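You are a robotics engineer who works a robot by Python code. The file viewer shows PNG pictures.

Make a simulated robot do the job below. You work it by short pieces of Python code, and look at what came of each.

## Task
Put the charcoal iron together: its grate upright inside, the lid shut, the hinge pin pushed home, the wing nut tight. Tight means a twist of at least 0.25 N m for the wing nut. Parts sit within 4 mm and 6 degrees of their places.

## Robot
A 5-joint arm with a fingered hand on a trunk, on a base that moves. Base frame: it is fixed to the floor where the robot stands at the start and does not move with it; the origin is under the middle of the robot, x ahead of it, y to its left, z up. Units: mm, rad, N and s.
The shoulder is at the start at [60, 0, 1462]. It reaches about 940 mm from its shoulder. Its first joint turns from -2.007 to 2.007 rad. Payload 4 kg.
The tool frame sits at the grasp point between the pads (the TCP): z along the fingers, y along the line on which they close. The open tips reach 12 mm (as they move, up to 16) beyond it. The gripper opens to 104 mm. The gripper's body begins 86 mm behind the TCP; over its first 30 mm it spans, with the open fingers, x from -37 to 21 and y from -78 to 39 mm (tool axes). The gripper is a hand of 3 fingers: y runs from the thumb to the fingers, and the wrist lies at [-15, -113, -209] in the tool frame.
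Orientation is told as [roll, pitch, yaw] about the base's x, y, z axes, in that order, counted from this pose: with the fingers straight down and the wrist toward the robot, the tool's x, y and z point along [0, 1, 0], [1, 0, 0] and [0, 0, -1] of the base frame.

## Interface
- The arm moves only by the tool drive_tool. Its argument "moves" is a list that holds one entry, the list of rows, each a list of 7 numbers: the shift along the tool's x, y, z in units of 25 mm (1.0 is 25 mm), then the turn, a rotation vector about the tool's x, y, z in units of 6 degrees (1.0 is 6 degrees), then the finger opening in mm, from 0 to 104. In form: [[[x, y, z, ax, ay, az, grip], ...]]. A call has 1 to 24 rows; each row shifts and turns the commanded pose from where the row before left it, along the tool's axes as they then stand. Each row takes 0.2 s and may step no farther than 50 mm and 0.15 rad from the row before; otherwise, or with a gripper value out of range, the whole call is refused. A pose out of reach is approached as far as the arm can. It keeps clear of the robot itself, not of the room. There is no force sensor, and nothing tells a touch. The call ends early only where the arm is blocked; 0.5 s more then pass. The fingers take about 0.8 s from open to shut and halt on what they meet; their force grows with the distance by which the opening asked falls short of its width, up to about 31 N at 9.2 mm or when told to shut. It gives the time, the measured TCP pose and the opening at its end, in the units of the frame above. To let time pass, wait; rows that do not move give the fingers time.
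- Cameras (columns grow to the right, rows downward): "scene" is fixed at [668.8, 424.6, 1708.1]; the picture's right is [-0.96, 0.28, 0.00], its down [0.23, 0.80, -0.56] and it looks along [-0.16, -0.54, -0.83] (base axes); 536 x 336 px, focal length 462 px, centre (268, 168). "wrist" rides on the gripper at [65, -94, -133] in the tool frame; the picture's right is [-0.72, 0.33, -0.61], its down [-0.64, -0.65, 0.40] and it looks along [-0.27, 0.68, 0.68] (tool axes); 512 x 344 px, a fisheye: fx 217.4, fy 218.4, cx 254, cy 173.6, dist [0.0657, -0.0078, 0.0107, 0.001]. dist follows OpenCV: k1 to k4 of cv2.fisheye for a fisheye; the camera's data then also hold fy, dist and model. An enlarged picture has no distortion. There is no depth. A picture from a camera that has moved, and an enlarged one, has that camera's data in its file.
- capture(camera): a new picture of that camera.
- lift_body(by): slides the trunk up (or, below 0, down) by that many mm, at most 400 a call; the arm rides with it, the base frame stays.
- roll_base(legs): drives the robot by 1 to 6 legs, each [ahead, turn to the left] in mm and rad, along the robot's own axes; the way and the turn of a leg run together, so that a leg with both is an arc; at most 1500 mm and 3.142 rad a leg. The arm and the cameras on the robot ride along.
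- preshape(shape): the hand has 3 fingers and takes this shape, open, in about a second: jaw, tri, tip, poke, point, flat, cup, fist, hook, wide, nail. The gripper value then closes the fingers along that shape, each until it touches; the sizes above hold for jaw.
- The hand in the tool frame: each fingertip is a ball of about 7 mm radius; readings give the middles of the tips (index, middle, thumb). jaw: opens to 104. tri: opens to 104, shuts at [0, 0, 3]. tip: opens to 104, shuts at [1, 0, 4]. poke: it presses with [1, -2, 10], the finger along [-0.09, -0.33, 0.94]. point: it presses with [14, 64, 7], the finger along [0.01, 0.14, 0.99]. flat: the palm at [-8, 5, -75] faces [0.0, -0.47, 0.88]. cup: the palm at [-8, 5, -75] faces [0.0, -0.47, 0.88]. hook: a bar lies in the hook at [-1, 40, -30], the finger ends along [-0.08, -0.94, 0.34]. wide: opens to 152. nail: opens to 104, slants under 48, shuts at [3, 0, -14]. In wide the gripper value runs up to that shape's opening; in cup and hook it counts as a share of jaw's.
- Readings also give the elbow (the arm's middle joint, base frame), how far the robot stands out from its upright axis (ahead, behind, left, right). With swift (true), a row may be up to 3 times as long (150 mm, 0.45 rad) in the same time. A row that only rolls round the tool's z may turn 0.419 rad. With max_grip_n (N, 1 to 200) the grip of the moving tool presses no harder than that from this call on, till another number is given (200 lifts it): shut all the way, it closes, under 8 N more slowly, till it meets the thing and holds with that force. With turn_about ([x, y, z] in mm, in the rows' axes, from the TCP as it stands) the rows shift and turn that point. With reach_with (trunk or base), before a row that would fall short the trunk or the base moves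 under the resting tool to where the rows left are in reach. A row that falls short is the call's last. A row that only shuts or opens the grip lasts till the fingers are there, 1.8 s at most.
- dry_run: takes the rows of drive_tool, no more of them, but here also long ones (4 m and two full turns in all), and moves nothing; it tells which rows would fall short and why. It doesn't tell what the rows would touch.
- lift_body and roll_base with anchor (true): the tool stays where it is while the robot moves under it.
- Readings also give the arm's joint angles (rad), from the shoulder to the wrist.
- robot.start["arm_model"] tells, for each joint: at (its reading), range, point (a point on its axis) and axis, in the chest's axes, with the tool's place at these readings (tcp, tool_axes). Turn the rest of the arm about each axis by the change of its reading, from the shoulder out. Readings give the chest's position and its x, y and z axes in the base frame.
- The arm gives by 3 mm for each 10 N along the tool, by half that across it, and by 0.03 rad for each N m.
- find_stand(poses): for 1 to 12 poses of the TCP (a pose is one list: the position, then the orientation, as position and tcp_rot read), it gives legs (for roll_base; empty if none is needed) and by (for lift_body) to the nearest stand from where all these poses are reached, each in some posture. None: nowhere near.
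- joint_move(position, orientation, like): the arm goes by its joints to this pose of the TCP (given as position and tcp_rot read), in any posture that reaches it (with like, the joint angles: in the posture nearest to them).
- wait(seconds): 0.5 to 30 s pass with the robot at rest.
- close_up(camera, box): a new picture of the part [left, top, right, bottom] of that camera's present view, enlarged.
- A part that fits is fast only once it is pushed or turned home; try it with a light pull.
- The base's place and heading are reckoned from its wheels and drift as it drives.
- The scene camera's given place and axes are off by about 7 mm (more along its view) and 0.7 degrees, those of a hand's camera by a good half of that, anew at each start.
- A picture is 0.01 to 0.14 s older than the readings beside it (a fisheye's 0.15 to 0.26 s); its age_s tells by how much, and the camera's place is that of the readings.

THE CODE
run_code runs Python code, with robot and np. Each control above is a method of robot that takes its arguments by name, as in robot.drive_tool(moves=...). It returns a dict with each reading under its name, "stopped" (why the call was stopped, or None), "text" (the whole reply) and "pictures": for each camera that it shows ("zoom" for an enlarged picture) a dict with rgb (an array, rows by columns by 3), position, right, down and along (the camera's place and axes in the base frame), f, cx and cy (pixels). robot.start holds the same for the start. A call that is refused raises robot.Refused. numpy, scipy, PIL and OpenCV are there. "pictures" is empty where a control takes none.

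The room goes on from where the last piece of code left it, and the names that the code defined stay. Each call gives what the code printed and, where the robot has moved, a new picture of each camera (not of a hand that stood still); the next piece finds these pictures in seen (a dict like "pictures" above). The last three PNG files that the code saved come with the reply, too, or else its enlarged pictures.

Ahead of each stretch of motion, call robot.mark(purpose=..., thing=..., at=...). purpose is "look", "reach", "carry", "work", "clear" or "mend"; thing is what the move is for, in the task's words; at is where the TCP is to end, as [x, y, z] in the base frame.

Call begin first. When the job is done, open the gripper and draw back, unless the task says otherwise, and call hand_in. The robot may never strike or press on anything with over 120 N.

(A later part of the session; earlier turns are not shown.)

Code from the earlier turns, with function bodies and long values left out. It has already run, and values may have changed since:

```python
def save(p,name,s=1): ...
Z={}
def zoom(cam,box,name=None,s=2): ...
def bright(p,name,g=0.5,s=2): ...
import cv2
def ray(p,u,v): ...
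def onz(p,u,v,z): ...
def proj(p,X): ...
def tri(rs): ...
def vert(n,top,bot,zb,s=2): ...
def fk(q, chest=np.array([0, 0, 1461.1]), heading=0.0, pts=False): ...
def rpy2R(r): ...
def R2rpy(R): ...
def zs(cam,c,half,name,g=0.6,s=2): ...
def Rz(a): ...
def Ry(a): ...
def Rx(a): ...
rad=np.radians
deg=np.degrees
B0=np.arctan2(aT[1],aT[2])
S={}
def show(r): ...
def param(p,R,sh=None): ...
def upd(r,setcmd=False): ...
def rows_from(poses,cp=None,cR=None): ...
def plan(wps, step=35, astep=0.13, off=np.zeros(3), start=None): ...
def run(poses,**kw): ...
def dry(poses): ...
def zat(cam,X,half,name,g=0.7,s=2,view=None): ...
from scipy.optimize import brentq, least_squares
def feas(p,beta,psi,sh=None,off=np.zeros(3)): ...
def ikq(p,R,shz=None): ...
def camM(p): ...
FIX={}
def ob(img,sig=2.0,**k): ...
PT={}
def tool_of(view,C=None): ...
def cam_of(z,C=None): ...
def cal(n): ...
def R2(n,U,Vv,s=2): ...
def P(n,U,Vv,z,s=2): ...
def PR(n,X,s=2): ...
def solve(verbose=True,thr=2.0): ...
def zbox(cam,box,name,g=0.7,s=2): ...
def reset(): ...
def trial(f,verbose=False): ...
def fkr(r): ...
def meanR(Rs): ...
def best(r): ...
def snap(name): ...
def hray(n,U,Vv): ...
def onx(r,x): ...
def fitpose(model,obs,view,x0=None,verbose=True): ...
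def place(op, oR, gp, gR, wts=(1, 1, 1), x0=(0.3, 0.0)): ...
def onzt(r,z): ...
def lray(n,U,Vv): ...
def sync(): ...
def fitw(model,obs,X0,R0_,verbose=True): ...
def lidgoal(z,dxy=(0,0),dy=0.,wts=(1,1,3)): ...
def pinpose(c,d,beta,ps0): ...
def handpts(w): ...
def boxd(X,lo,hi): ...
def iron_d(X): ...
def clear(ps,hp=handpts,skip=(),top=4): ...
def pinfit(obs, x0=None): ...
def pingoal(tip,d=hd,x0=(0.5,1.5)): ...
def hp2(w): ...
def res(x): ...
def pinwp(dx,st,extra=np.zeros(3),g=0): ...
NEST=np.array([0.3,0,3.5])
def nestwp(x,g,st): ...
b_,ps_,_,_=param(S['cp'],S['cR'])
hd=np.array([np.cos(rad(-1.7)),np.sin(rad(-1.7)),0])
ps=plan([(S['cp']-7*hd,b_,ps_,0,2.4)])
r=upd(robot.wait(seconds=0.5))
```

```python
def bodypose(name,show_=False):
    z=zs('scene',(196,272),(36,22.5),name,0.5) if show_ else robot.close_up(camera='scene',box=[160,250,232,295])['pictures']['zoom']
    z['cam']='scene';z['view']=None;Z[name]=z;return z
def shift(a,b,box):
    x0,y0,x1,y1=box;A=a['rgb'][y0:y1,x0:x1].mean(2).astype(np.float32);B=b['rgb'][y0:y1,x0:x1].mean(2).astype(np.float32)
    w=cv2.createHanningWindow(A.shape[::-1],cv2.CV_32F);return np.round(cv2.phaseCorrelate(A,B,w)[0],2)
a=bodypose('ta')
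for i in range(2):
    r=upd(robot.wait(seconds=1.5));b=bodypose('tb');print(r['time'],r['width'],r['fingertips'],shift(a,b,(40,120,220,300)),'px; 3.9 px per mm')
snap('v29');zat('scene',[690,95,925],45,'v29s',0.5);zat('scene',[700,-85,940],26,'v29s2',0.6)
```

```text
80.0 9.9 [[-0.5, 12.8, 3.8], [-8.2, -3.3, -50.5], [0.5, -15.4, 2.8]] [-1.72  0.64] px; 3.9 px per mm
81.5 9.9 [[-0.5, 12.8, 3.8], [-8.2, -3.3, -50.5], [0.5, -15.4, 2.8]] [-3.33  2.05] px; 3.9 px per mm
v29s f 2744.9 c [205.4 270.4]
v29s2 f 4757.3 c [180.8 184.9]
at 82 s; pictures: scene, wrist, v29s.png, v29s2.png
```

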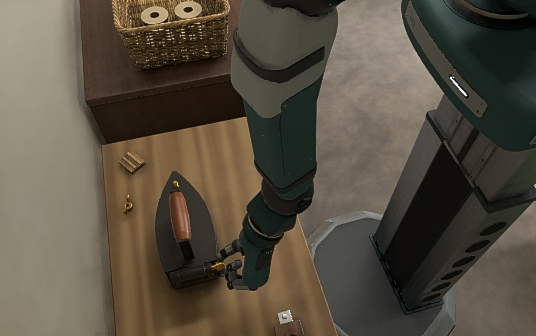

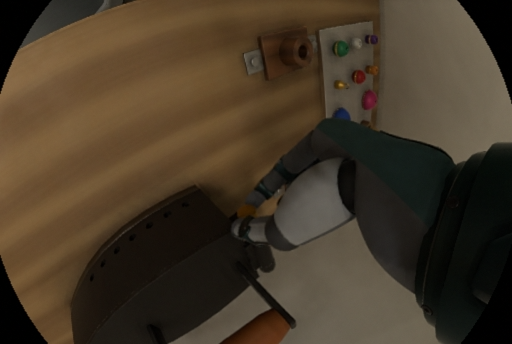

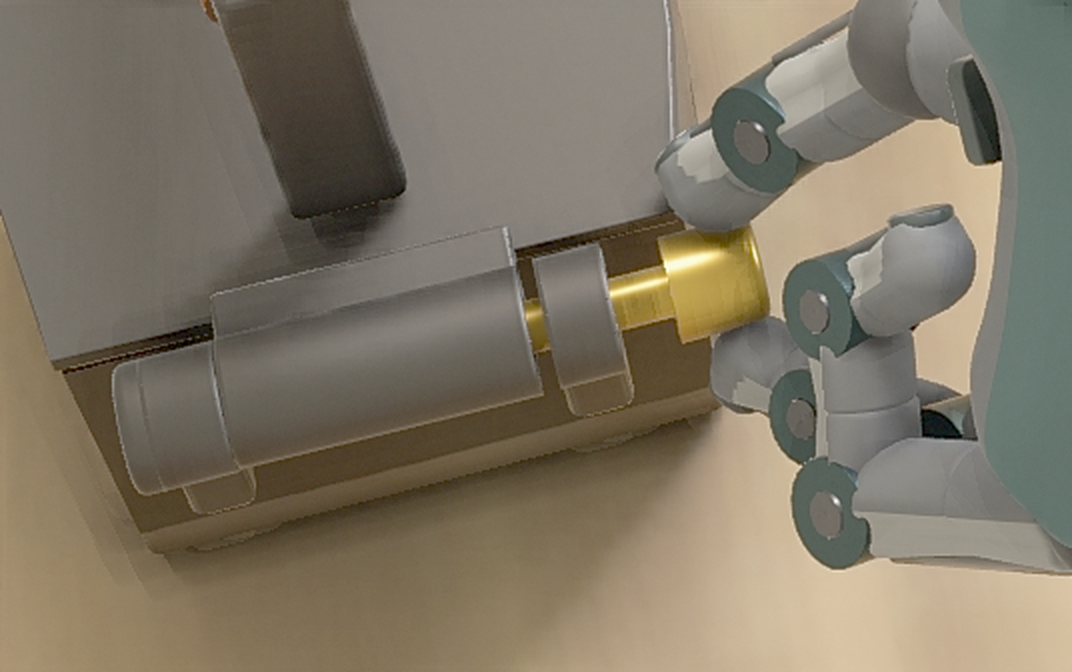

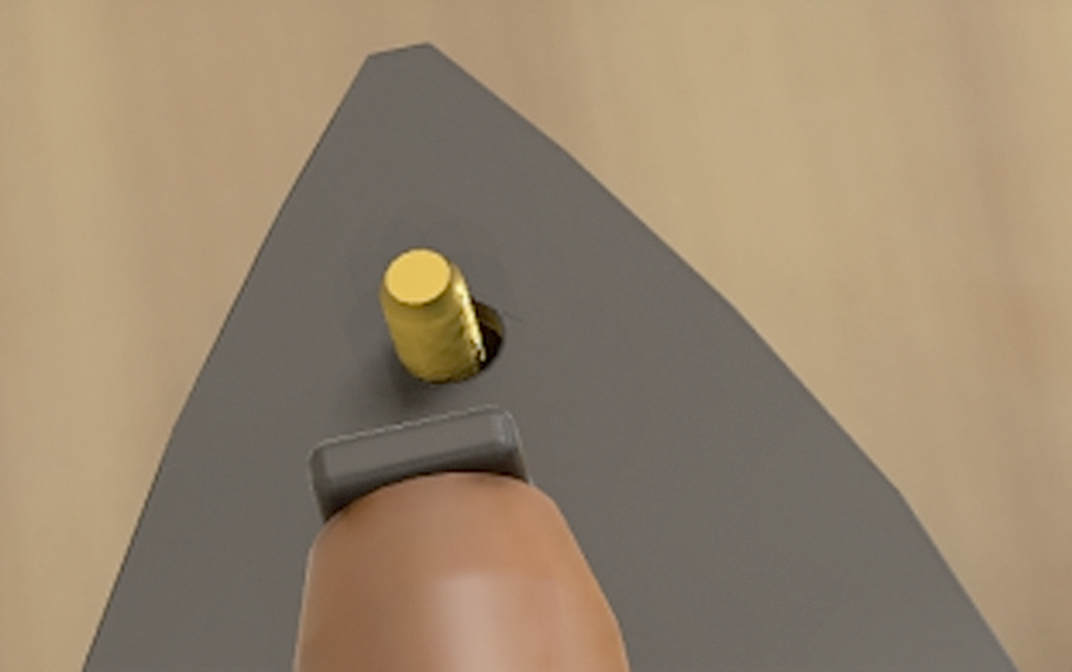

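```python
kf=P('v29s',617,315,934);he=P('v29s',672,287,934);print('knuckle face',kf,'head inner face',he)
cl,cr=P('v29s',62,371,929.8),P('v29s2',418,277,945.8);print(cl,cr)
hd=np.array([np.cos(rad(-2.0)),np.sin(rad(-2.0)),0])
gap=(kf-he)@hd;print(gap)
c0=S['cp'].copy()
robot.mark(purpose='work',thing='hinge pin',at=[float(a) for a in c0+(gap+3)*hd])
ps=[(c0,S['cR'].copy(),0)]+plan([(c0+(gap-1)*hd+[0,0.6,0.5],b_,ps_,0,4),(c0+(gap+3.5)*hd+[0,0.6,0.5],b_,ps_,0,1.5)])
r=run(ps,max_grip_n=25)
snap('v30');zat('scene',[690,95,925],45,'v30s',0.5)
```

```text
knuckle face [671.881 106.12  934.   ] head inner face [663.057 104.126 934.   ]
[752.925  89.712 929.8  ] [702.826 -84.096 945.8  ]
8.74932781358695
t 83.1 pos [662.6, 106.9, 937.8] rot [-0.626, 0.569, 1.568] w 9.0 stopped None
  tips [[1.1, 10.8, 3.6], [-7.6, -1.6, -58.6], [0.0, -13.6, 2.4]] q [-0.319, 1.244, 0.0, 1.965, 0.0, -0.585, -1.613] chest [163.9, -1.1, 1431.3] [163.6, -2.3, 0.001]
  err [-0.54  0.91 -0.23] rot err deg [ 0.21  0.1  -0.22]
v30s f 2744.9 c [205.4 270.4]
at 83 s; pictures: scene, wrist, v30s.png
```

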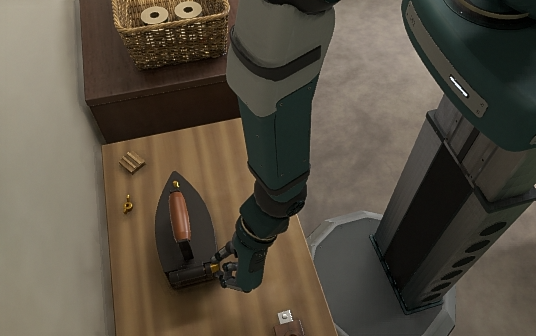

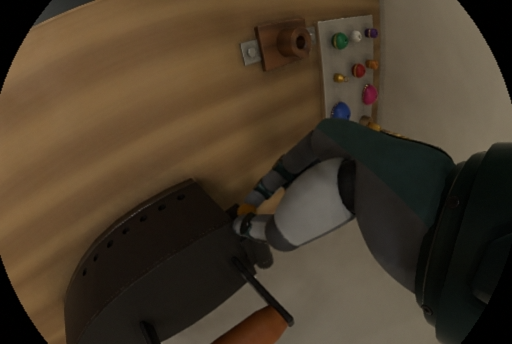

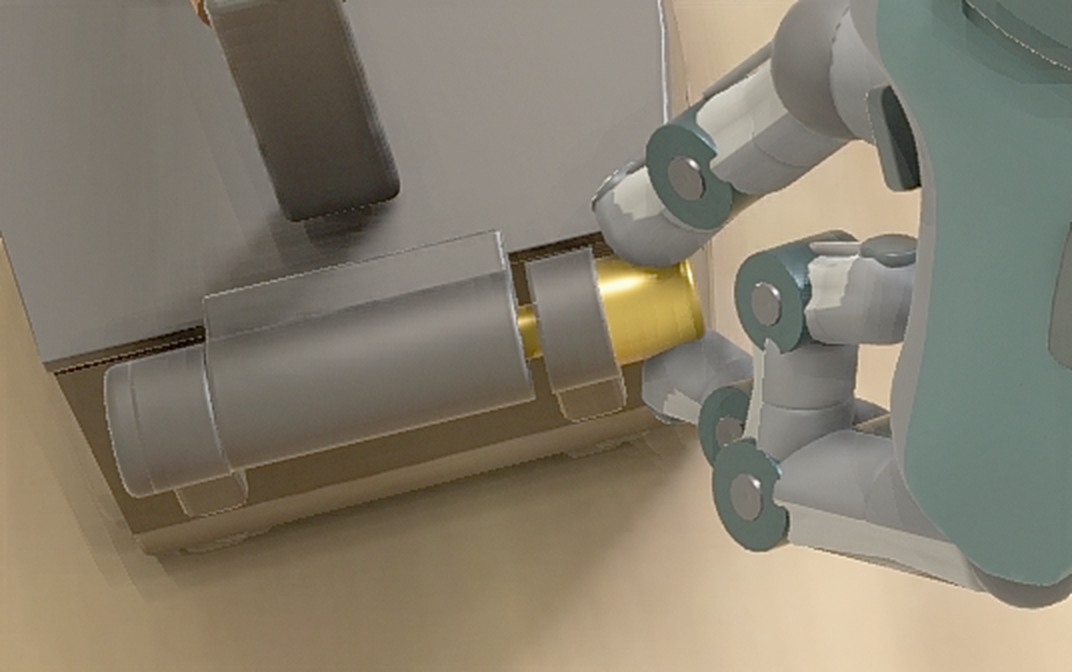

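```python
c1=S['cp'].copy()
ps=[(c1,S['cR'].copy(),0)]+plan([(c1-2*hd,b_,ps_,0,2)])
r=run(ps,max_grip_n=1)
ps=plan([(c1-8*hd,b_,ps_,0,3)])
r=run(ps)
snap('v31');zat('scene',[690,95,925],45,'v31s',0.5)
```

```text
t 83.9 pos [661.9, 107.5, 936.5] rot [-0.626, 0.569, 1.567] w 10.5 stopped None
  tips [[1.0, 12.7, 4.0], [-7.6, -1.6, -58.6], [0.3, -14.0, 2.7]] q [-0.321, 1.244, 0.0, 1.969, 0.0, -0.59, -1.611] chest [164.3, -1.2, 1431.3] [163.6, -2.3, 0.001]
  err [ 0.76  1.44 -1.53] rot err deg [ 0.17  0.09 -0.29]
t 84.7 pos [656.4, 107.7, 936.6] rot [-0.626, 0.567, 1.569] w 12.2 stopped None
  tips [[0.1, 12.0, 4.0], [-9.7, -3.9, -50.8], [0.9, -15.2, 3.1]] q [-0.326, 1.246, 0.0, 1.983, 0.0, -0.604, -1.607] chest [164.3, -1.2, 1431.3] [163.6, -2.3, 0.001]
  err [ 1.26  1.43 -1.43] rot err deg [ 0.16  0.05 -0.21]
v31s f 2744.9 c [205.4 270.4]
at 85 s; pictures: scene, wrist, v31s.png
```

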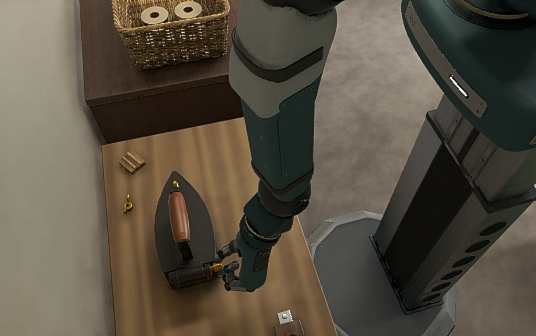

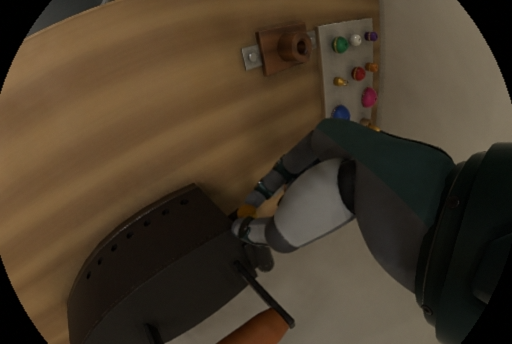

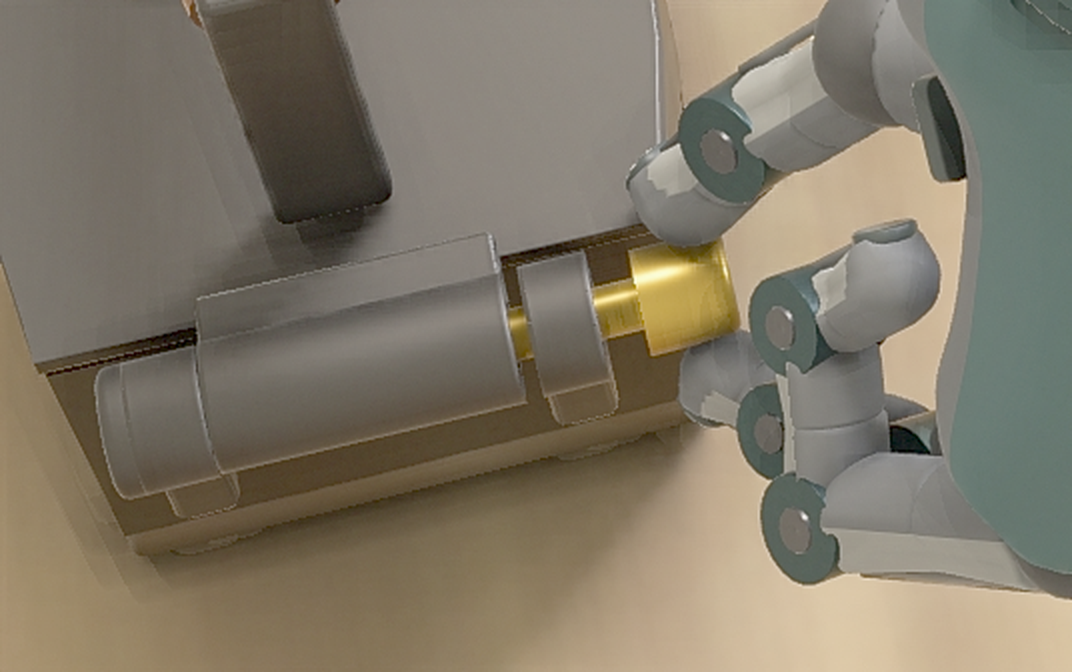

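```python
kf=P('v31s',600,322,934);he=P('v31s',642,300,934);print('knuckle face',kf,'head inner face',he)
hd=np.array([np.cos(rad(-2.5)),np.sin(rad(-2.5)),0]);gap=(kf-he)@hd;print(gap)
c0=S['cp'].copy()
ps=[(c0,S['cR'].copy(),0),(c0,S['cR'].copy(),0)]+plan([(c0+(gap-1)*hd+[0,0.3,0],b_,ps_,0,3),(c0+(gap+1.5)*hd+[0,0.3,-0.5],b_,ps_,0,1.4),(c0+(gap+5)*hd+[0,0.3,-3.5],b_,ps_,0,1.6)])
r=run(ps,max_grip_n=200)
snap('v32');zat('scene',[690,95,925],45,'v32s',0.5)
```

```text
knuckle face [674.542 106.481 934.   ] head inner face [667.799 104.866 934.   ]
6.666863704229491
t 86.8 pos [664.2, 108.0, 935.0] rot [-0.629, 0.573, 1.566] w 7.7 stopped None
  tips [[0.4, 10.6, 4.5], [-9.5, -3.4, -58.6], [-0.7, -12.2, 2.3]] q [-0.318, 1.251, 0.0, 1.953, 0.0, -0.578, -1.614] chest [162.0, -0.4, 1431.5] [163.6, -2.3, 0.001]
  err [-2.6   1.94  0.47] rot err deg [ 0.05 -0.02 -0.23]
v32s f 2744.9 c [205.4 270.4]
at 87 s; pictures: scene, wrist, v32s.png
```

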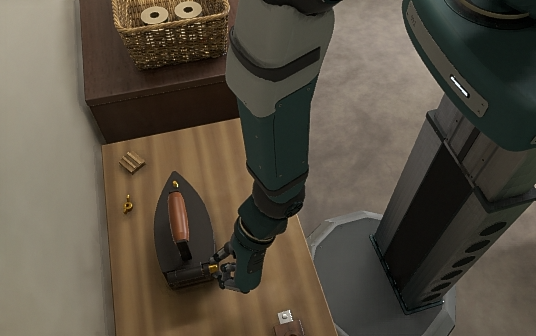

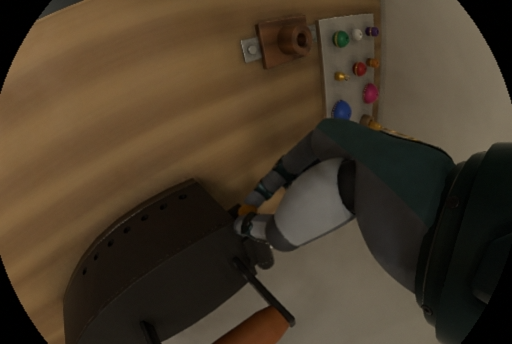

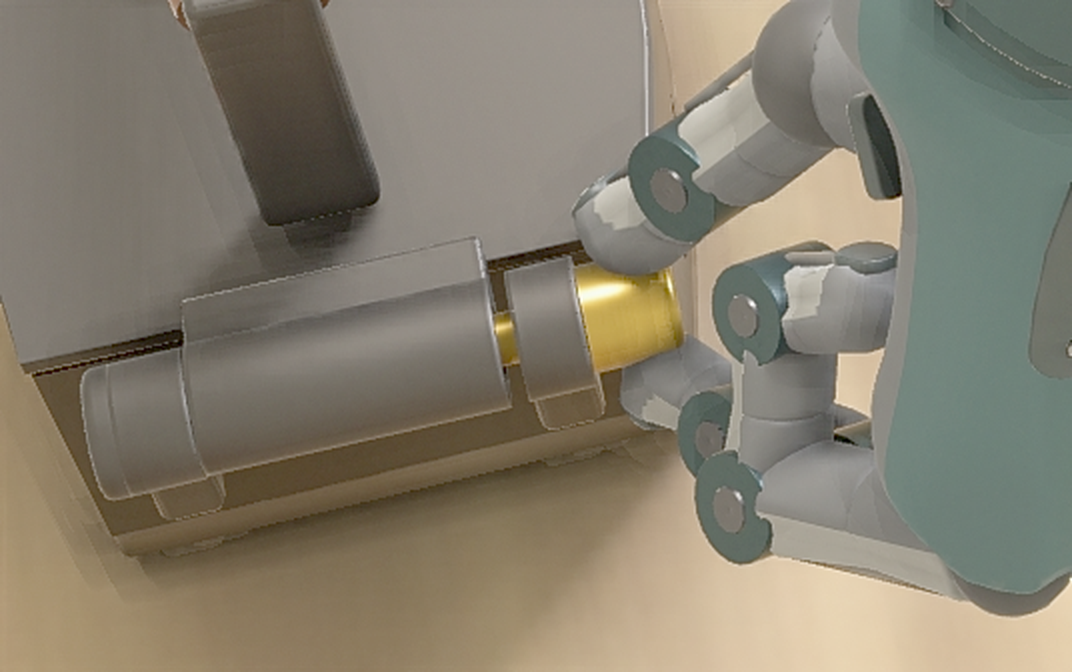

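```python
c2=S['cp'].copy()
robot.mark(purpose='clear',thing='hinge pin',at=[630,106,955])
ps=plan([(c2-1.5*hd+[0,0,2],b_,ps_,30,5)]);ps=[(ps[-1][0],ps[-1][1],30)]
ps+=[(ps[-1][0],ps[-1][1],32)]*2
ps+=plan([(c2-22*hd+[0,1,6],b_,ps_,34,11),(c2-45*hd+[0,-12,28],b_,ps_-rad(7),36,18)],start=(ps[-1][0],b_,ps_,32))
r=run(ps)
snap('v33');zat('scene',[690,95,925],45,'v33s',0.5);zat('scene',[703,-85,940],26,'v33s2',0.6)
# wing outline from the earlier close view
NC=PT['nut'].copy();wd=PT['wingN']-PT['wingF'];wd[2]=0;wd/=np.linalg.norm(wd);wn=np.array([wd[1],-wd[0],0])
print('wing dir',deg(np.arctan2(wd[1],wd[0])))
for q in[(440,343),(580,168),(752,150),(738,280),(562,368),(345,672),(370,848),(525,882),(585,740),(478,647)]:
    o,d=R2('v20_nut',*q);X=o+d*((NC-1.8*wn-o)@wn)/(d@wn);print(round((X-NC)@wd,1),round(X[2]-850.2,1))
print(P('v20_nut',533,518,861.7),[P('v19_nut',*q,861.7)-NC for q in[(431,502),(602,502),(476,502),(561,502)]])
```

```text
t 89.4 pos [621.7, 97.3, 960.6] rot [-0.599, 0.515, 1.481] w 37.4 stopped None
  tips [[0.3, 25.1, 4.0], [-8.9, -4.6, -48.1], [-0.3, -25.7, 3.4]] q [-0.325, 1.166, 0.0, 2.133, 0.0, -0.67, -1.492] chest [163.8, -1.8, 1431.0] [163.6, -2.3, 0.001]
  err [-0.14  1.28 -1.93] rot err deg [-0.01  0.15  0.06]
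v33s f 2744.9 c [205.4 270.4]
v33s2 f 4757.3 c [179.3 185.2]
wing dir 69.26425307228143
8.7 3.5
19.2 9.0
20.2 19.8
12.8 21.6
7.5 12.2
-10.8 4.5
-20.4 10.1
-21.2 20.7
-13.2 21.5
-8.6 12.8
[ 813.945 -111.153  861.7  ] [array([-7.156,  4.458, -0.573]), array([ 7.855, -4.943, -0.573]), array([-3.282,  2.032, -0.573]), array([ 4.183, -2.643, -0.573])]
at 89 s; pictures: scene, wrist, v33s.png, v33s2.png
```

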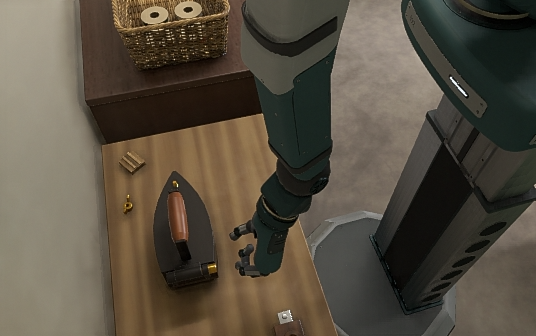

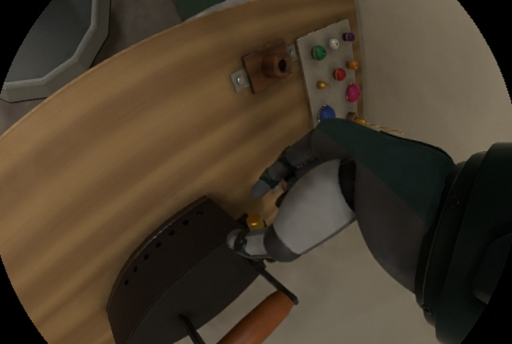

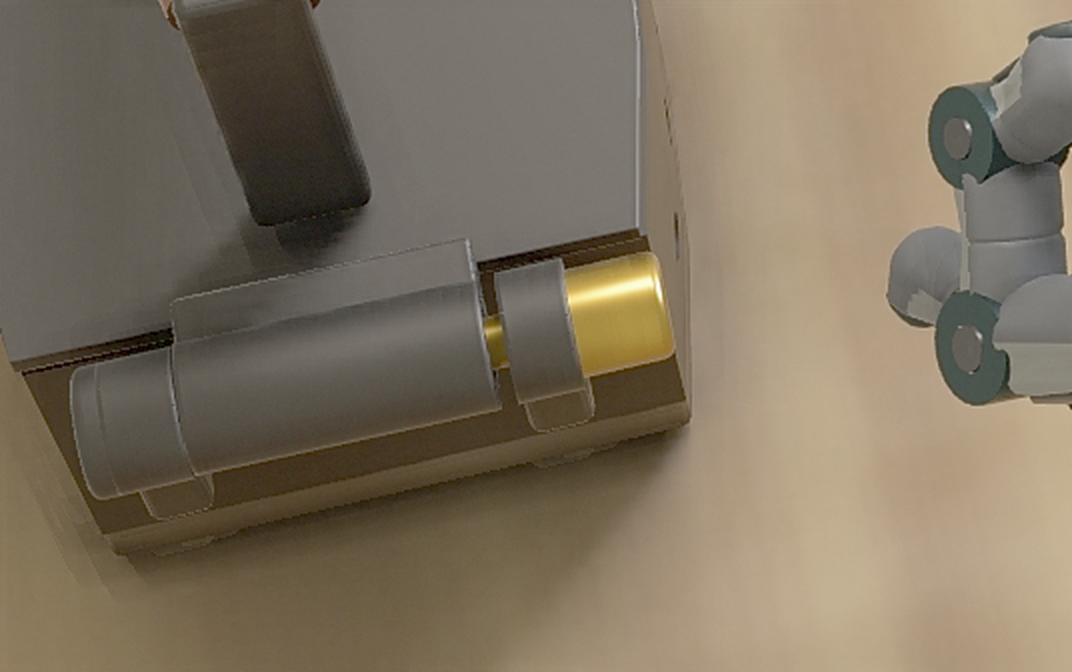

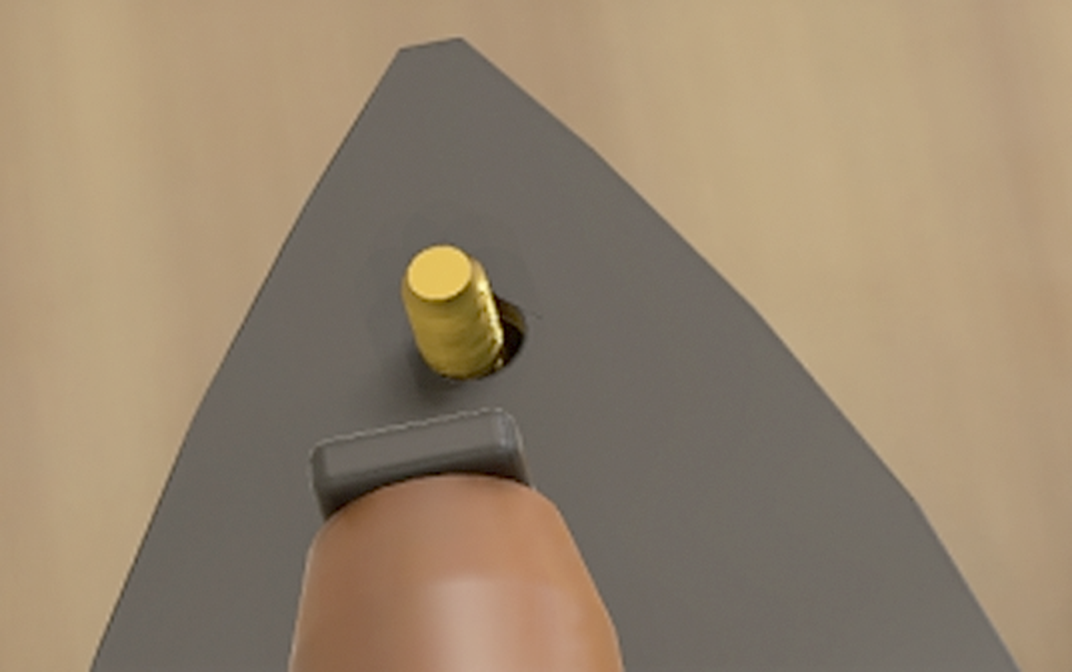

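```python
IR=dict(stud=P('v33s2',440,273,945.8),rl=P('v33s',24,372,929.8),rr=P('v33s',648,236,929.8))
rm=(IR['rl']+IR['rr'])/2;IR['yaw']=np.arctan2(*(rm-IR['stud'])[[1,0]])-np.pi/2;print(IR,deg(IR['yaw']))
_iron_d=iron_d
def iron_d(X):
    Y=Rz(-IR['yaw'])@(np.array(X)-[IR['stud'][0],IR['stud'][1],0])+[699.5,-85,0]
    o=_iron_d(Y);o.update(wall=858-X[0],orn=_iron_d(X)['orn']);return o
sync()
NC=np.array([813.4,-111.1,850.2])
def down(c,off=NEST):
    s=least_squares(lambda x:feas(c,x[0],x[1],off=off)[:2,2],[B0,0]);R=feas(c,*s.x,off=off);return s.x[0],s.x[1],c-R@off,R
bn,pn_,tn,Rn=down(NC+[0,0,8.2]);print(deg(bn),deg(pn_),tn,ikq(tn,Rn))
robot.mark(purpose='reach',thing='wing nut',at=[float(a) for a in tn])
ps=plan([([600,30,995],rad(30),rad(78),36,35),([650,-110,1010],rad(32),rad(30),36,38),([760,-128,985],bn,pn_+rad(8),36,38),(tn+[-6,-3,70],bn,pn_,34,32),(tn+[0,0,28],bn,pn_,32,22)],astep=0.14);print(len(ps));clear(ps,top=6);clear([(tn,Rn,30)],top=6);d=dry(ps)
```

```text
{'stud': array([703.689, -84.091, 945.8  ]), 'rl': array([758.366,  88.277, 929.8  ]), 'rr': array([664.705,  93.391, 929.8  ]), 'yaw': np.float64(-0.04482572435682908)} -2.5683248192630828
sync [0.06 0.   0.04]
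36.952245848470085 -12.056907503821451 [ 813.337 -111.393  861.9  ] (array([ 0.211,  1.562,  1.264, -0.329,  0.   ]), np.float64(604.2407438862573))
20
[(('cam', 'postF'), (-2.4, 19)), (('ipip', 'wall'), (-2.0, 19)), (('cam', 'handle'), (-2.0, 19)), (('mpip', 'wall'), (1.8, 19)), (('imcp', 'wall'), (5.1, 19)), (('idip', 'wall'), (7.4, 19))]
[(('cam', 'handle'), (-10.3, 0)), (('cam', 'postF'), (-5.7, 0)), (('ipip', 'wall'), (-1.0, 0)), (('ttip', 'table'), (0.2, 0)), (('itip', 'table'), (0.4, 0)), (('mpip', 'wall'), (1.8, 0))]
every row is in reach
fingertips at the last pose, as now bent (base frame): [[838.0, -118.0, 887.0], [808.0, -120.0, 939.0], [788.0, -107.0, 888.0]]
at 89 s; pictures: scene, wrist
```

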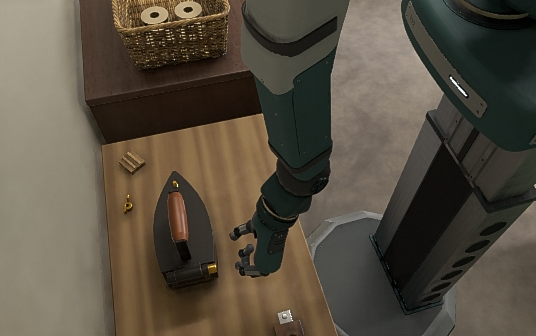

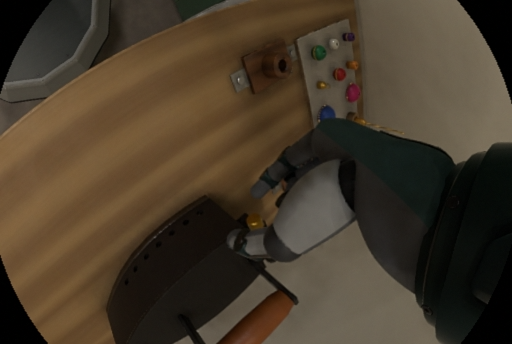

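```python
def plane2(n,a,b):
    o,d1=R2(n,*a);_,d2=R2(n,*b);nn=np.cross(d1,d2);nn/=np.linalg.norm(nn);return o,nn
o1_,n1=plane2('v2_orn',(548,740),(1020,497));o2_,n2=plane2('v13_orn',(432,3),(505,155))
print(n1,n2,np.cross(n1,n2)/np.linalg.norm(np.cross(n1,n2)))
print('room corner',np.linalg.solve(np.array([n1[:2],n2[:2]]),[n1@o1_-n1[2]*850,n2@o2_-n2[2]*850]))
print('table far edge',P('v19_w',390,5,850.5),P('v19_w',630,465,850.5),P('v1_nose',610,30,850.5),P('v13_orn',490,143,850.5),P('v22s',93,255,850.5))
# camera housing centre from scene views
rs=[hray('v7s',930,65),hray('v9s',922,132),hray('v11s',587,212),hray('v13s2',298,345),hray('v12s',570,98),hray('h1' ,0,0) if False else hray('v8s',928,45)]
print('housing',tri(rs),'lens dot',tri([hray('v7s',893,131),hray('v9s',889,189),hray('v11s',579,281),hray('v13s2',314,533),hray('v8s',892,105)]))
zbox('wrist',[330,180,512,344],'v33_wall',0.7)
zbox('scene',[0,0,200,336],'v33_walls',0.7)
```

```text
[ 0.918 -0.397  0.013] [-0.906  0.421  0.043] [-0.363 -0.826  0.431]
room corner [903.212 566.601]
table far edge [861.354 -36.182 850.5  ] [ 856.02  -234.661  850.5  ] [859.936 -20.94  850.5  ] [876.669 517.294 850.5  ] [ 854.302 -295.793  850.5  ]
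housing (array([  67.608, -105.334, -146.016]), [0.33, 0.67, 0.14, 0.57, 0.44, 0.35]) lens dot (array([  74.445,  -94.511, -136.65 ]), [0.15, 0.29, 0.22, 0.27, 0.35])
at 89 s; pictures: v33_wall.png, v33_walls.png
```

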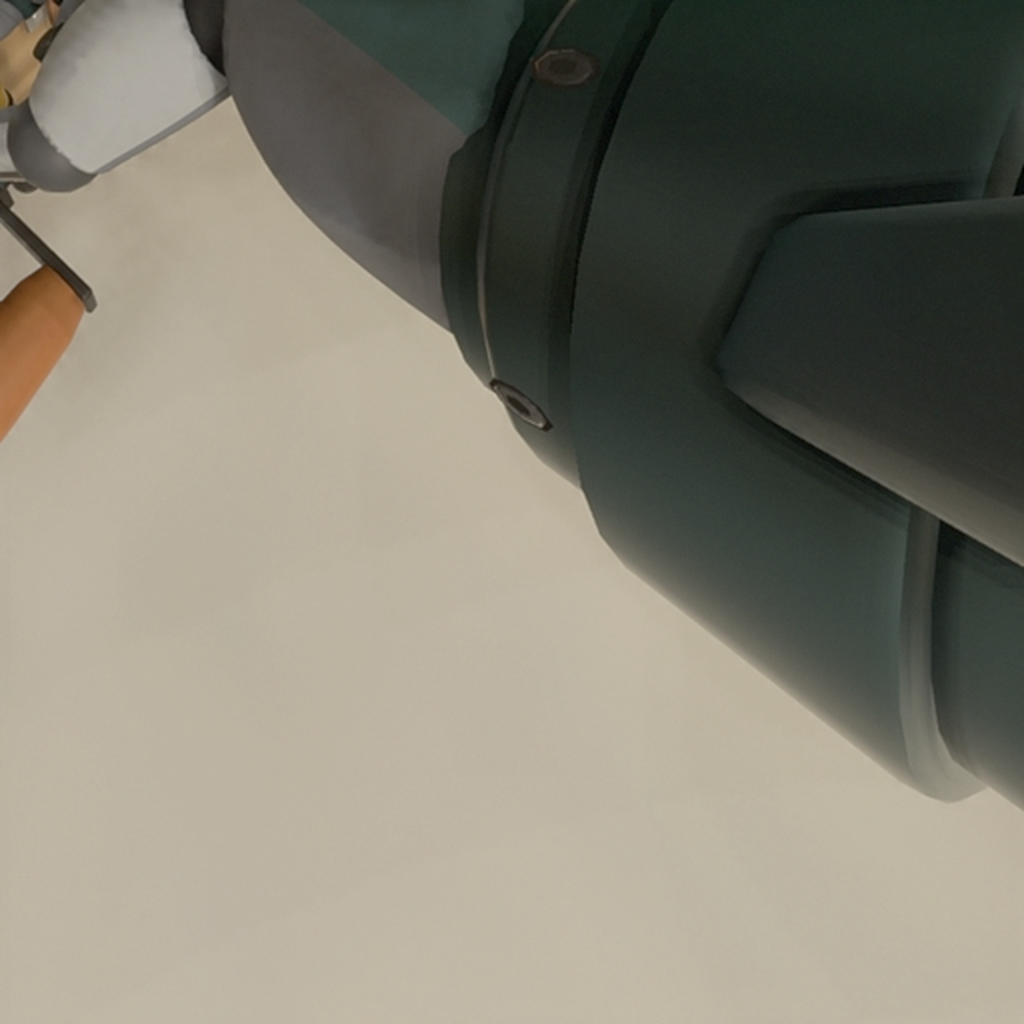

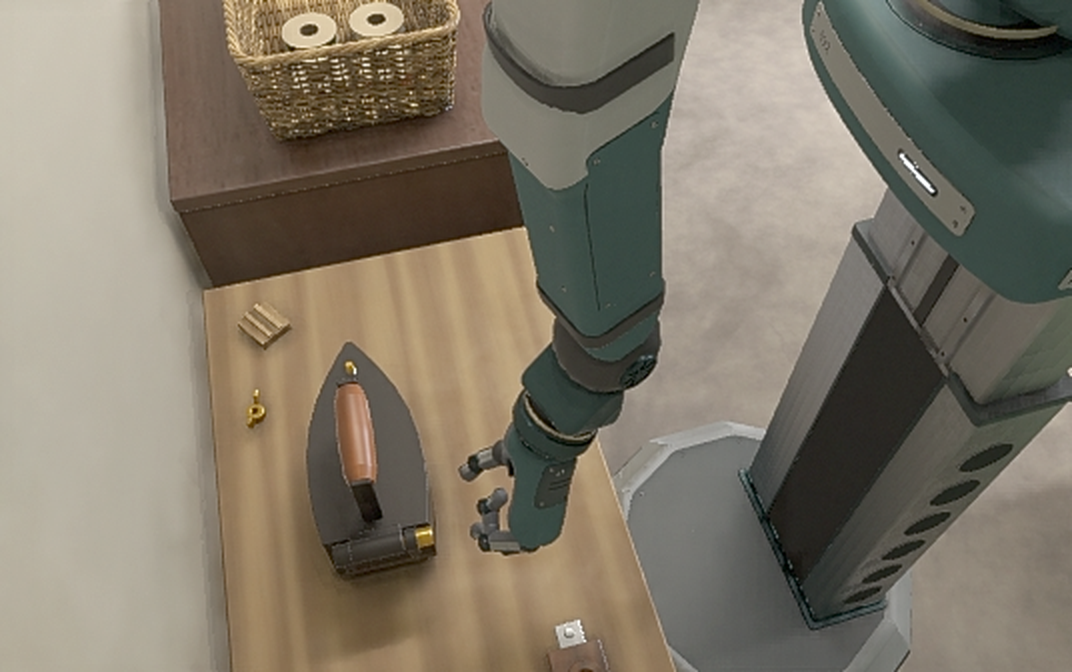

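```python
def handpts(w):
    h=dict(itip=((0.5,w/2+7,3.5),7),idip=((4,w/2+12,-12),9),ipip=((7,w/2+19,-36),10),imcp=((10,25,-80),13),mdip=((-9,4,-30),10),mpip=((-11,30,-36),10),ttip=((0,-w/2-7.5,3),7.7),tip_=((0,-w/2-16,-19),11),tmcp=((0,-w/2-25,-50),14),tb=((0,-45,-85),23),cam=((67.6,-105.3,-146),18),br1=((48,-97,-152),9),br2=((30,-88,-158),9),wr=((-15,-71,-153),42),wr2=((-15,-113,-209),48),palm=((-5,0,-100),28))
    return h
def level(c,psi_,incl=0.,off=NEST):
    f=lambda be:-feas(c,be,psi_,off=off)[2,1]-np.sin(incl)
    be=brentq(f,rad(5),rad(80));R=feas(c,be,psi_,off=off);return be,psi_,c-R@off,R
for dps in(0,-10,-20,-30,-40):
  for inc in(0,4):
    be,ps_,t_,R_=level(NC+[0,0,9],rad(-12+dps),rad(inc))
    print(dps,inc,'beta',deg(be).round(1),'ydir',deg(np.arctan2(R_[1,1],R_[0,1])).round(1),'lean',deg(np.arccos(-R_[2,2])).round(1),'cam',(t_+R_@[67.6,-105.3,-146]).round(0));clear([(t_,R_,28)],handpts,skip=[('itip','table'),('ttip','table')],top=5)
```

```text
0 0 beta 37.0 ydir -12.0 lean 0.0 cam [ 724.  -23. 1009.]
[(('cam', 'handle'), (-12.7, 0)), (('cam', 'postF'), (-9.5, 0)), (('ipip', 'wall'), (0.9, 0)), (('imcp', 'wall'), (5.1, 0)), (('mpip', 'wall'), (7.6, 0))]
0 4 beta 33.0 ydir -12.0 lean 4.0 cam [ 735.  -26. 1016.]
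[(('ipip', 'wall'), (-1.7, 0)), (('imcp', 'wall'), (-0.5, 0)), (('cam', 'handle'), (0.1, 0)), (('cam', 'postF'), (1.6, 0)), (('mpip', 'wall'), (5.0, 0))]
-10 0 beta 37.3 ydir -20.1 lean 5.7 cam [ 732.  -26. 1015.]
[(('cam', 'handle'), (-2.4, 0)), (('cam', 'postF'), (-1.0, 0)), (('ipip', 'wall'), (2.7, 0)), (('imcp', 'wall'), (7.6, 0)), (('idip', 'wall'), (10.4, 0))]
-10 4 beta 33.3 ydir -20.1 lean 6.5 cam [ 743.  -28. 1021.]
[(('ipip', 'wall'), (-0.0, 0)), (('imcp', 'wall'), (1.9, 0)), (('mpip', 'wall'), (9.1, 0)), (('idip', 'wall'), (9.4, 0)), (('cam', 'handle'), (10.5, 0))]
-20 0 beta 38.5 ydir -28.1 lean 11.6 cam [ 737.  -30. 1019.]
[(('cam', 'handle'), (5.2, 0)), (('cam', 'postF'), (5.3, 0)), (('ipip', 'wall'), (6.1, 0)), (('idip', 'wall'), (12.4, 0)), (('imcp', 'wall'), (13.0, 0))]
-20 4 beta 34.3 ydir -28.1 lean 11.3 cam [ 749.  -33. 1025.]
[(('ipip', 'wall'), (3.4, 0)), (('imcp', 'wall'), (7.2, 0)), (('idip', 'wall'), (11.4, 0)), (('idip', 'table'), (13.6, 0)), (('mpip', 'wall'), (14.6, 0))]
-30 0 beta 40.5 ydir -35.9 lean 18.0 cam [ 739.  -35. 1022.]
[(('cam', 'postF'), (8.5, 0)), (('cam', 'handle'), (9.7, 0)), (('ipip', 'wall'), (11.3, 0)), (('idip', 'wall'), (15.3, 0)), (('idip', 'table'), (15.4, 0))]
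-30 4 beta 36.2 ydir -36.0 lean 16.8 cam [ 751.  -38. 1029.]
[(('ipip', 'wall'), (8.5, 0)), (('idip', 'table'), (13.6, 0)), (('idip', 'wall'), (14.2, 0)), (('imcp', 'wall'), (15.1, 0)), (('itip', 'wall'), (20.5, 0))]
-40 0 beta 43.7 ydir -43.5 lean 25.2 cam [ 735.  -41. 1023.]
[(('cam', 'postF'), (8.3, 0)), (('cam', 'handle'), (11.2, 0)), (('tb', 'body'), (11.7, 0)), (('idip', 'table'), (15.1, 0)), (('tip_', 'table'), (17.7, 0))]
-40 4 beta 39.1 ydir -43.5 lean 23.3 cam [ 748.  -44. 1030.]
[(('idip', 'table'), (13.4, 0)), (('ipip', 'wall'), (15.1, 0)), (('idip', 'wall'), (17.8, 0)), (('tb', 'body'), (18.8, 0)), (('tip_', 'table'), (20.1, 0))]
at 89 s; pictures: none, as the robot has not moved
```

```python
bn,pn_,tn,Rn=level(NC+[0,0,8.8],rad(-42),rad(2.2));print(deg(bn),tn)
ps=plan([([600,25,1000],rad(30),rad(74),36,35),([655,-115,1015],rad(32),rad(18),36,38),([765,-135,990],bn,pn_+rad(12),36,38),(tn+[-6,-8,72],bn,pn_,32,32),(tn+[0,0,26],bn,pn_,30,24)],astep=0.14);print(len(ps));clear(ps,handpts,top=6);d=dry(ps)
if 'would fall short' not in d['text']:
    r=run(ps);r=upd(robot.wait(seconds=0.5))
    snap('v34');zat('wrist',NC+[0,0,14],40,'v34_w',0.7);zat('scene',NC+[0,0,20],28,'v34s',0.7);zat('scene',[704,-84,940],26,'v34s2',0.6)
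```

```text
38.16478606343994 [ 812.728 -112.24   862.254]
22
[(('ipip', 'wall'), (8.9, 21)), (('idip', 'wall'), (13.9, 21)), (('imcp', 'wall'), (17.8, 21)), (('itip', 'wall'), (19.7, 21)), (('mpip', 'wall'), (22.4, 21)), (('itip', 'table'), (26.5, 21))]
every row is in reach
fingertips at the last pose, as now bent (base frame): [[834.0, -128.0, 884.0], [798.0, -130.0, 933.0], [792.0, -98.0, 887.0]]
t 94.2 pos [813.8, -113.4, 889.0] rot [0.301, 0.039, -0.632] w 31.5 stopped None
  tips [[0.0, 21.2, 3.4], [-8.9, -4.6, -48.1], [-0.5, -22.7, 2.7]] q [0.241, 1.496, 0.0, 1.372, 0.0, -0.393, 0.497] chest [163.8, -2.1, 1431.0] [163.6, -2.3, 0.001]
  err [ 1.07 -1.16  0.75] rot err deg [ 0.12 -0.05 -0.27]
v34_w f 1286.6 c [236.5 227.9]
v34s f 4417.9 c [129.8 205.3]
v34s2 f 4757.3 c [178.9 185.8]
at 95 s; pictures: scene, wrist, v34_w.png, v34s.png, v34s2.png
```

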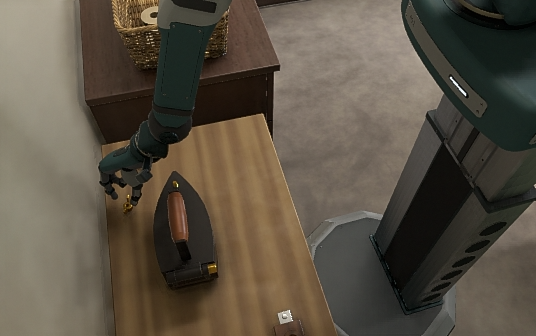

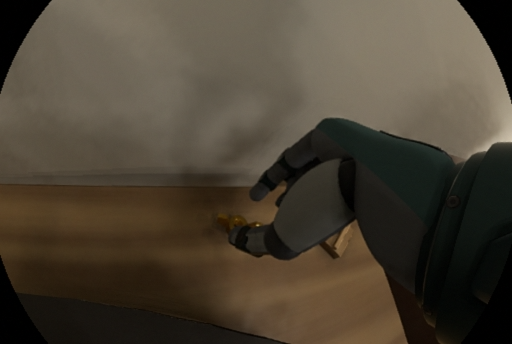

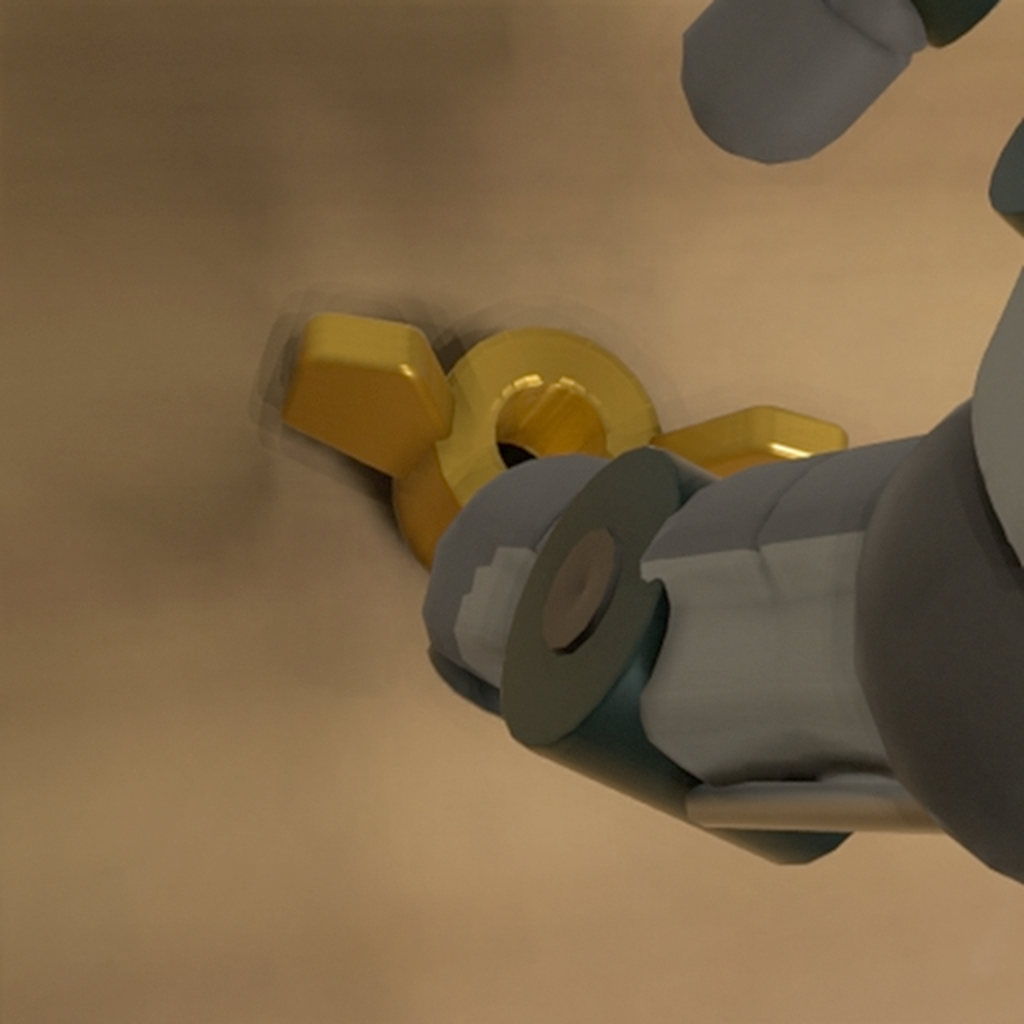

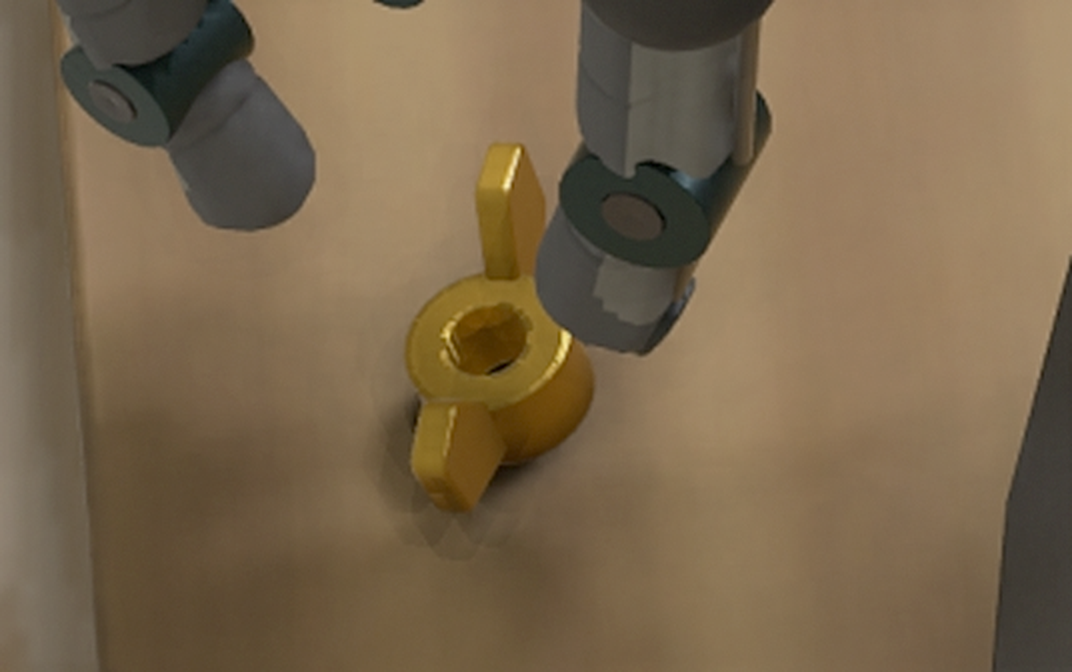

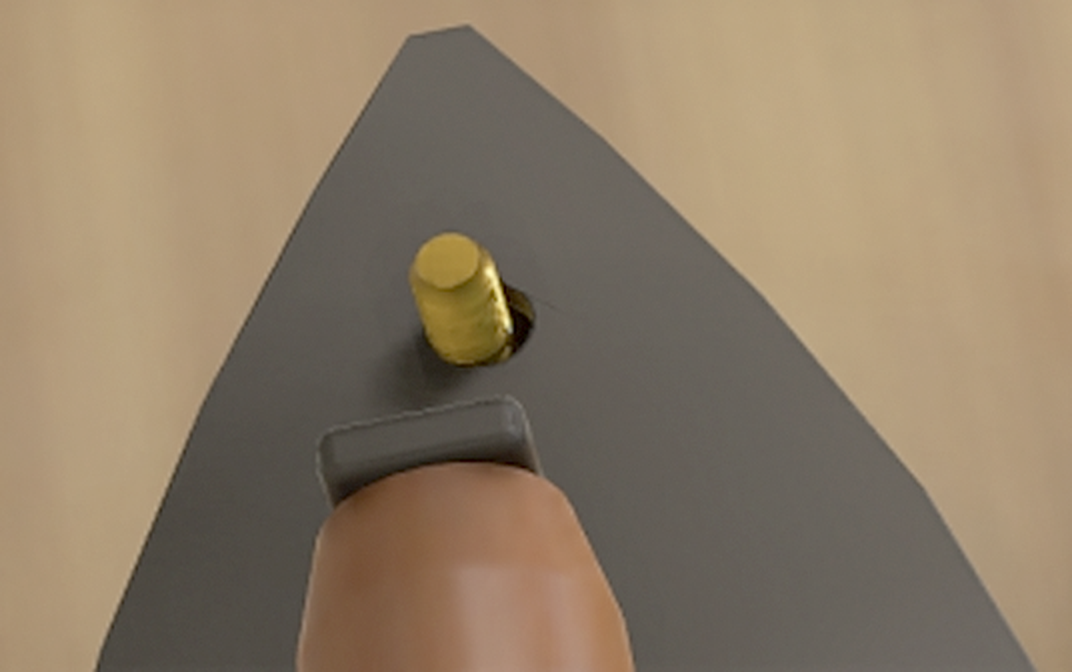

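```python
print('stud',P('v34s2',447,261,945.8),IR['stud'])
ob('v34_w',3,nut=(551,436),wingN=(413,345),wingF=(771,427));ob('v34s',2.5,nut=(487,339),wingN=(437,407),wingF=(492,187));ob('v20_nut',2.5,nut=(533,518),wingN=(756,296),wingF=(604,762))
FIX['Hi31']=[0,21.2,3.4];ob('v34s',6,Hi31=(246,160));ob('v34_w',8,Hi31=(772,75))
solve(['nut','wing'],thr=3)
p,R=tool_of('v34');print(p-S['cp'])
```

```text
stud [703.806 -84.078 945.8  ] [703.689 -84.091 945.8  ]
rms 0.63 scene [-2.6  8.1  1.1 -0.5  1.7 -5.3] [1.  0.9 1.1 1.3 1.  0.9] wrist [ 1.1 -3.6  2.  -5.2 -2.6 10. ] [0.3 0.3 0.5 1.3 1.3 1.2]
  v0 [ 0.1  0.1 -0.2 -0.2  0.1 -0.2]
  v1 [ 0.5 -0.1  0.1 -3.1 -1.2 -8.7]
  v10 [ 0.2 -0.1  0.1  0.   0.   0.8]
  v11 [-0.1 -0.2  0.3  0.6 -0.4  0.2]
  v12 [ 0.1 -0.  -0.1  0.1  0.1 -0.1]
  v13 [-0.6  0.1 -0.1  0.   0.6  0.4]
  v19 [-0.4 -0.1 -0.2  0.9  0.1 -0.6]
  v2 [-0.  -0.4 -0.1  0.7  0.5  1.6]
  v20 [-0.1 -0.   0.5 -0.8  0.4  0.2]
  v22 [-0.5  0.1 -0.4  0.9  0.8  0.7]
  v23 [-0.2  0.7 -0.2  0.   0.2  0.5]
  v34 [ 0.1 -0.2  0.   0.  -0.  -0.1]
  v4 [ 0.  -0.2 -0.1 -0.9 -0.3  0.2]
  v5 [ 0.3 -0.3  0.2  0.5  0.1 -0.3]
  v6 [-0.2 -0.1  0.1  0.2 -0.2  0.1]
  v7 [-0.1  0.2  0.1  0.1 -0.5 -0.5]
  v8 [ 0.9  0.6  0.3 -0.1  0.2 -0.5]
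  v9 [ 0.1  0.1 -0.  -0.   0.2  0. ]
  big z_hinge rinL [-6.4  0.3]
  big z_hinge rinR [-0.6 -6.6]
  big v8_grate rinR [-6.3 -4.5]
  big v23s rearR [ 6.8 -3.3]
nut [ 813.3 -111.   862.1] [0.4 0.3 0.6]
wingF [ 808.7 -123.6  872. ] [0.4 0.3 0.6]
wingN [818.  -98.5 871.4] [0.4 0.3 0.6]
[ 0.528 -1.581  0.407]
at 95 s; pictures: none, as the robot has not moved
```

```python
NC=np.array([813.3,-111.0,850.2]);bn,pn_,tn,Rn=level(NC+[0,0,8.8],rad(-42),rad(2.2))
gq=tn-np.array([0.9,-1.2,0.3])
ps=plan([(gq+[0,0,7],bn,pn_,28,10),(gq,bn,pn_,27,3.6)])
r=run(ps)
snap('v35');zat('scene',NC+[0,0,12],24,'v35s',0.7)
p,R=tool_of('v35');tips=np.array(r['fingertips']);print('tips world',p+R@tips[0]-NC,p+R@tips[2]-NC)
```

```text
t 95.8 pos [812.8, -112.6, 863.0] rot [0.302, 0.038, -0.629] w 28.2 stopped None
  tips [[0.2, 21.9, 3.5], [-8.7, -4.1, -46.6], [0.1, -21.0, 2.8]] q [0.237, 1.571, 0.0, 1.299, 0.0, -0.394, 0.499] chest [163.7, -2.1, 1431.0] [163.6, -2.3, 0.001]
  err [ 1.07 -1.66  1.05] rot err deg [ 0.08 -0.11 -0.12]
v35s f 5152.5 c [130.8 207.2]
tips world [ 16.896 -12.494   8.285] [-17.92   12.474  10.603]
at 96 s; pictures: scene, wrist, v35s.png
```

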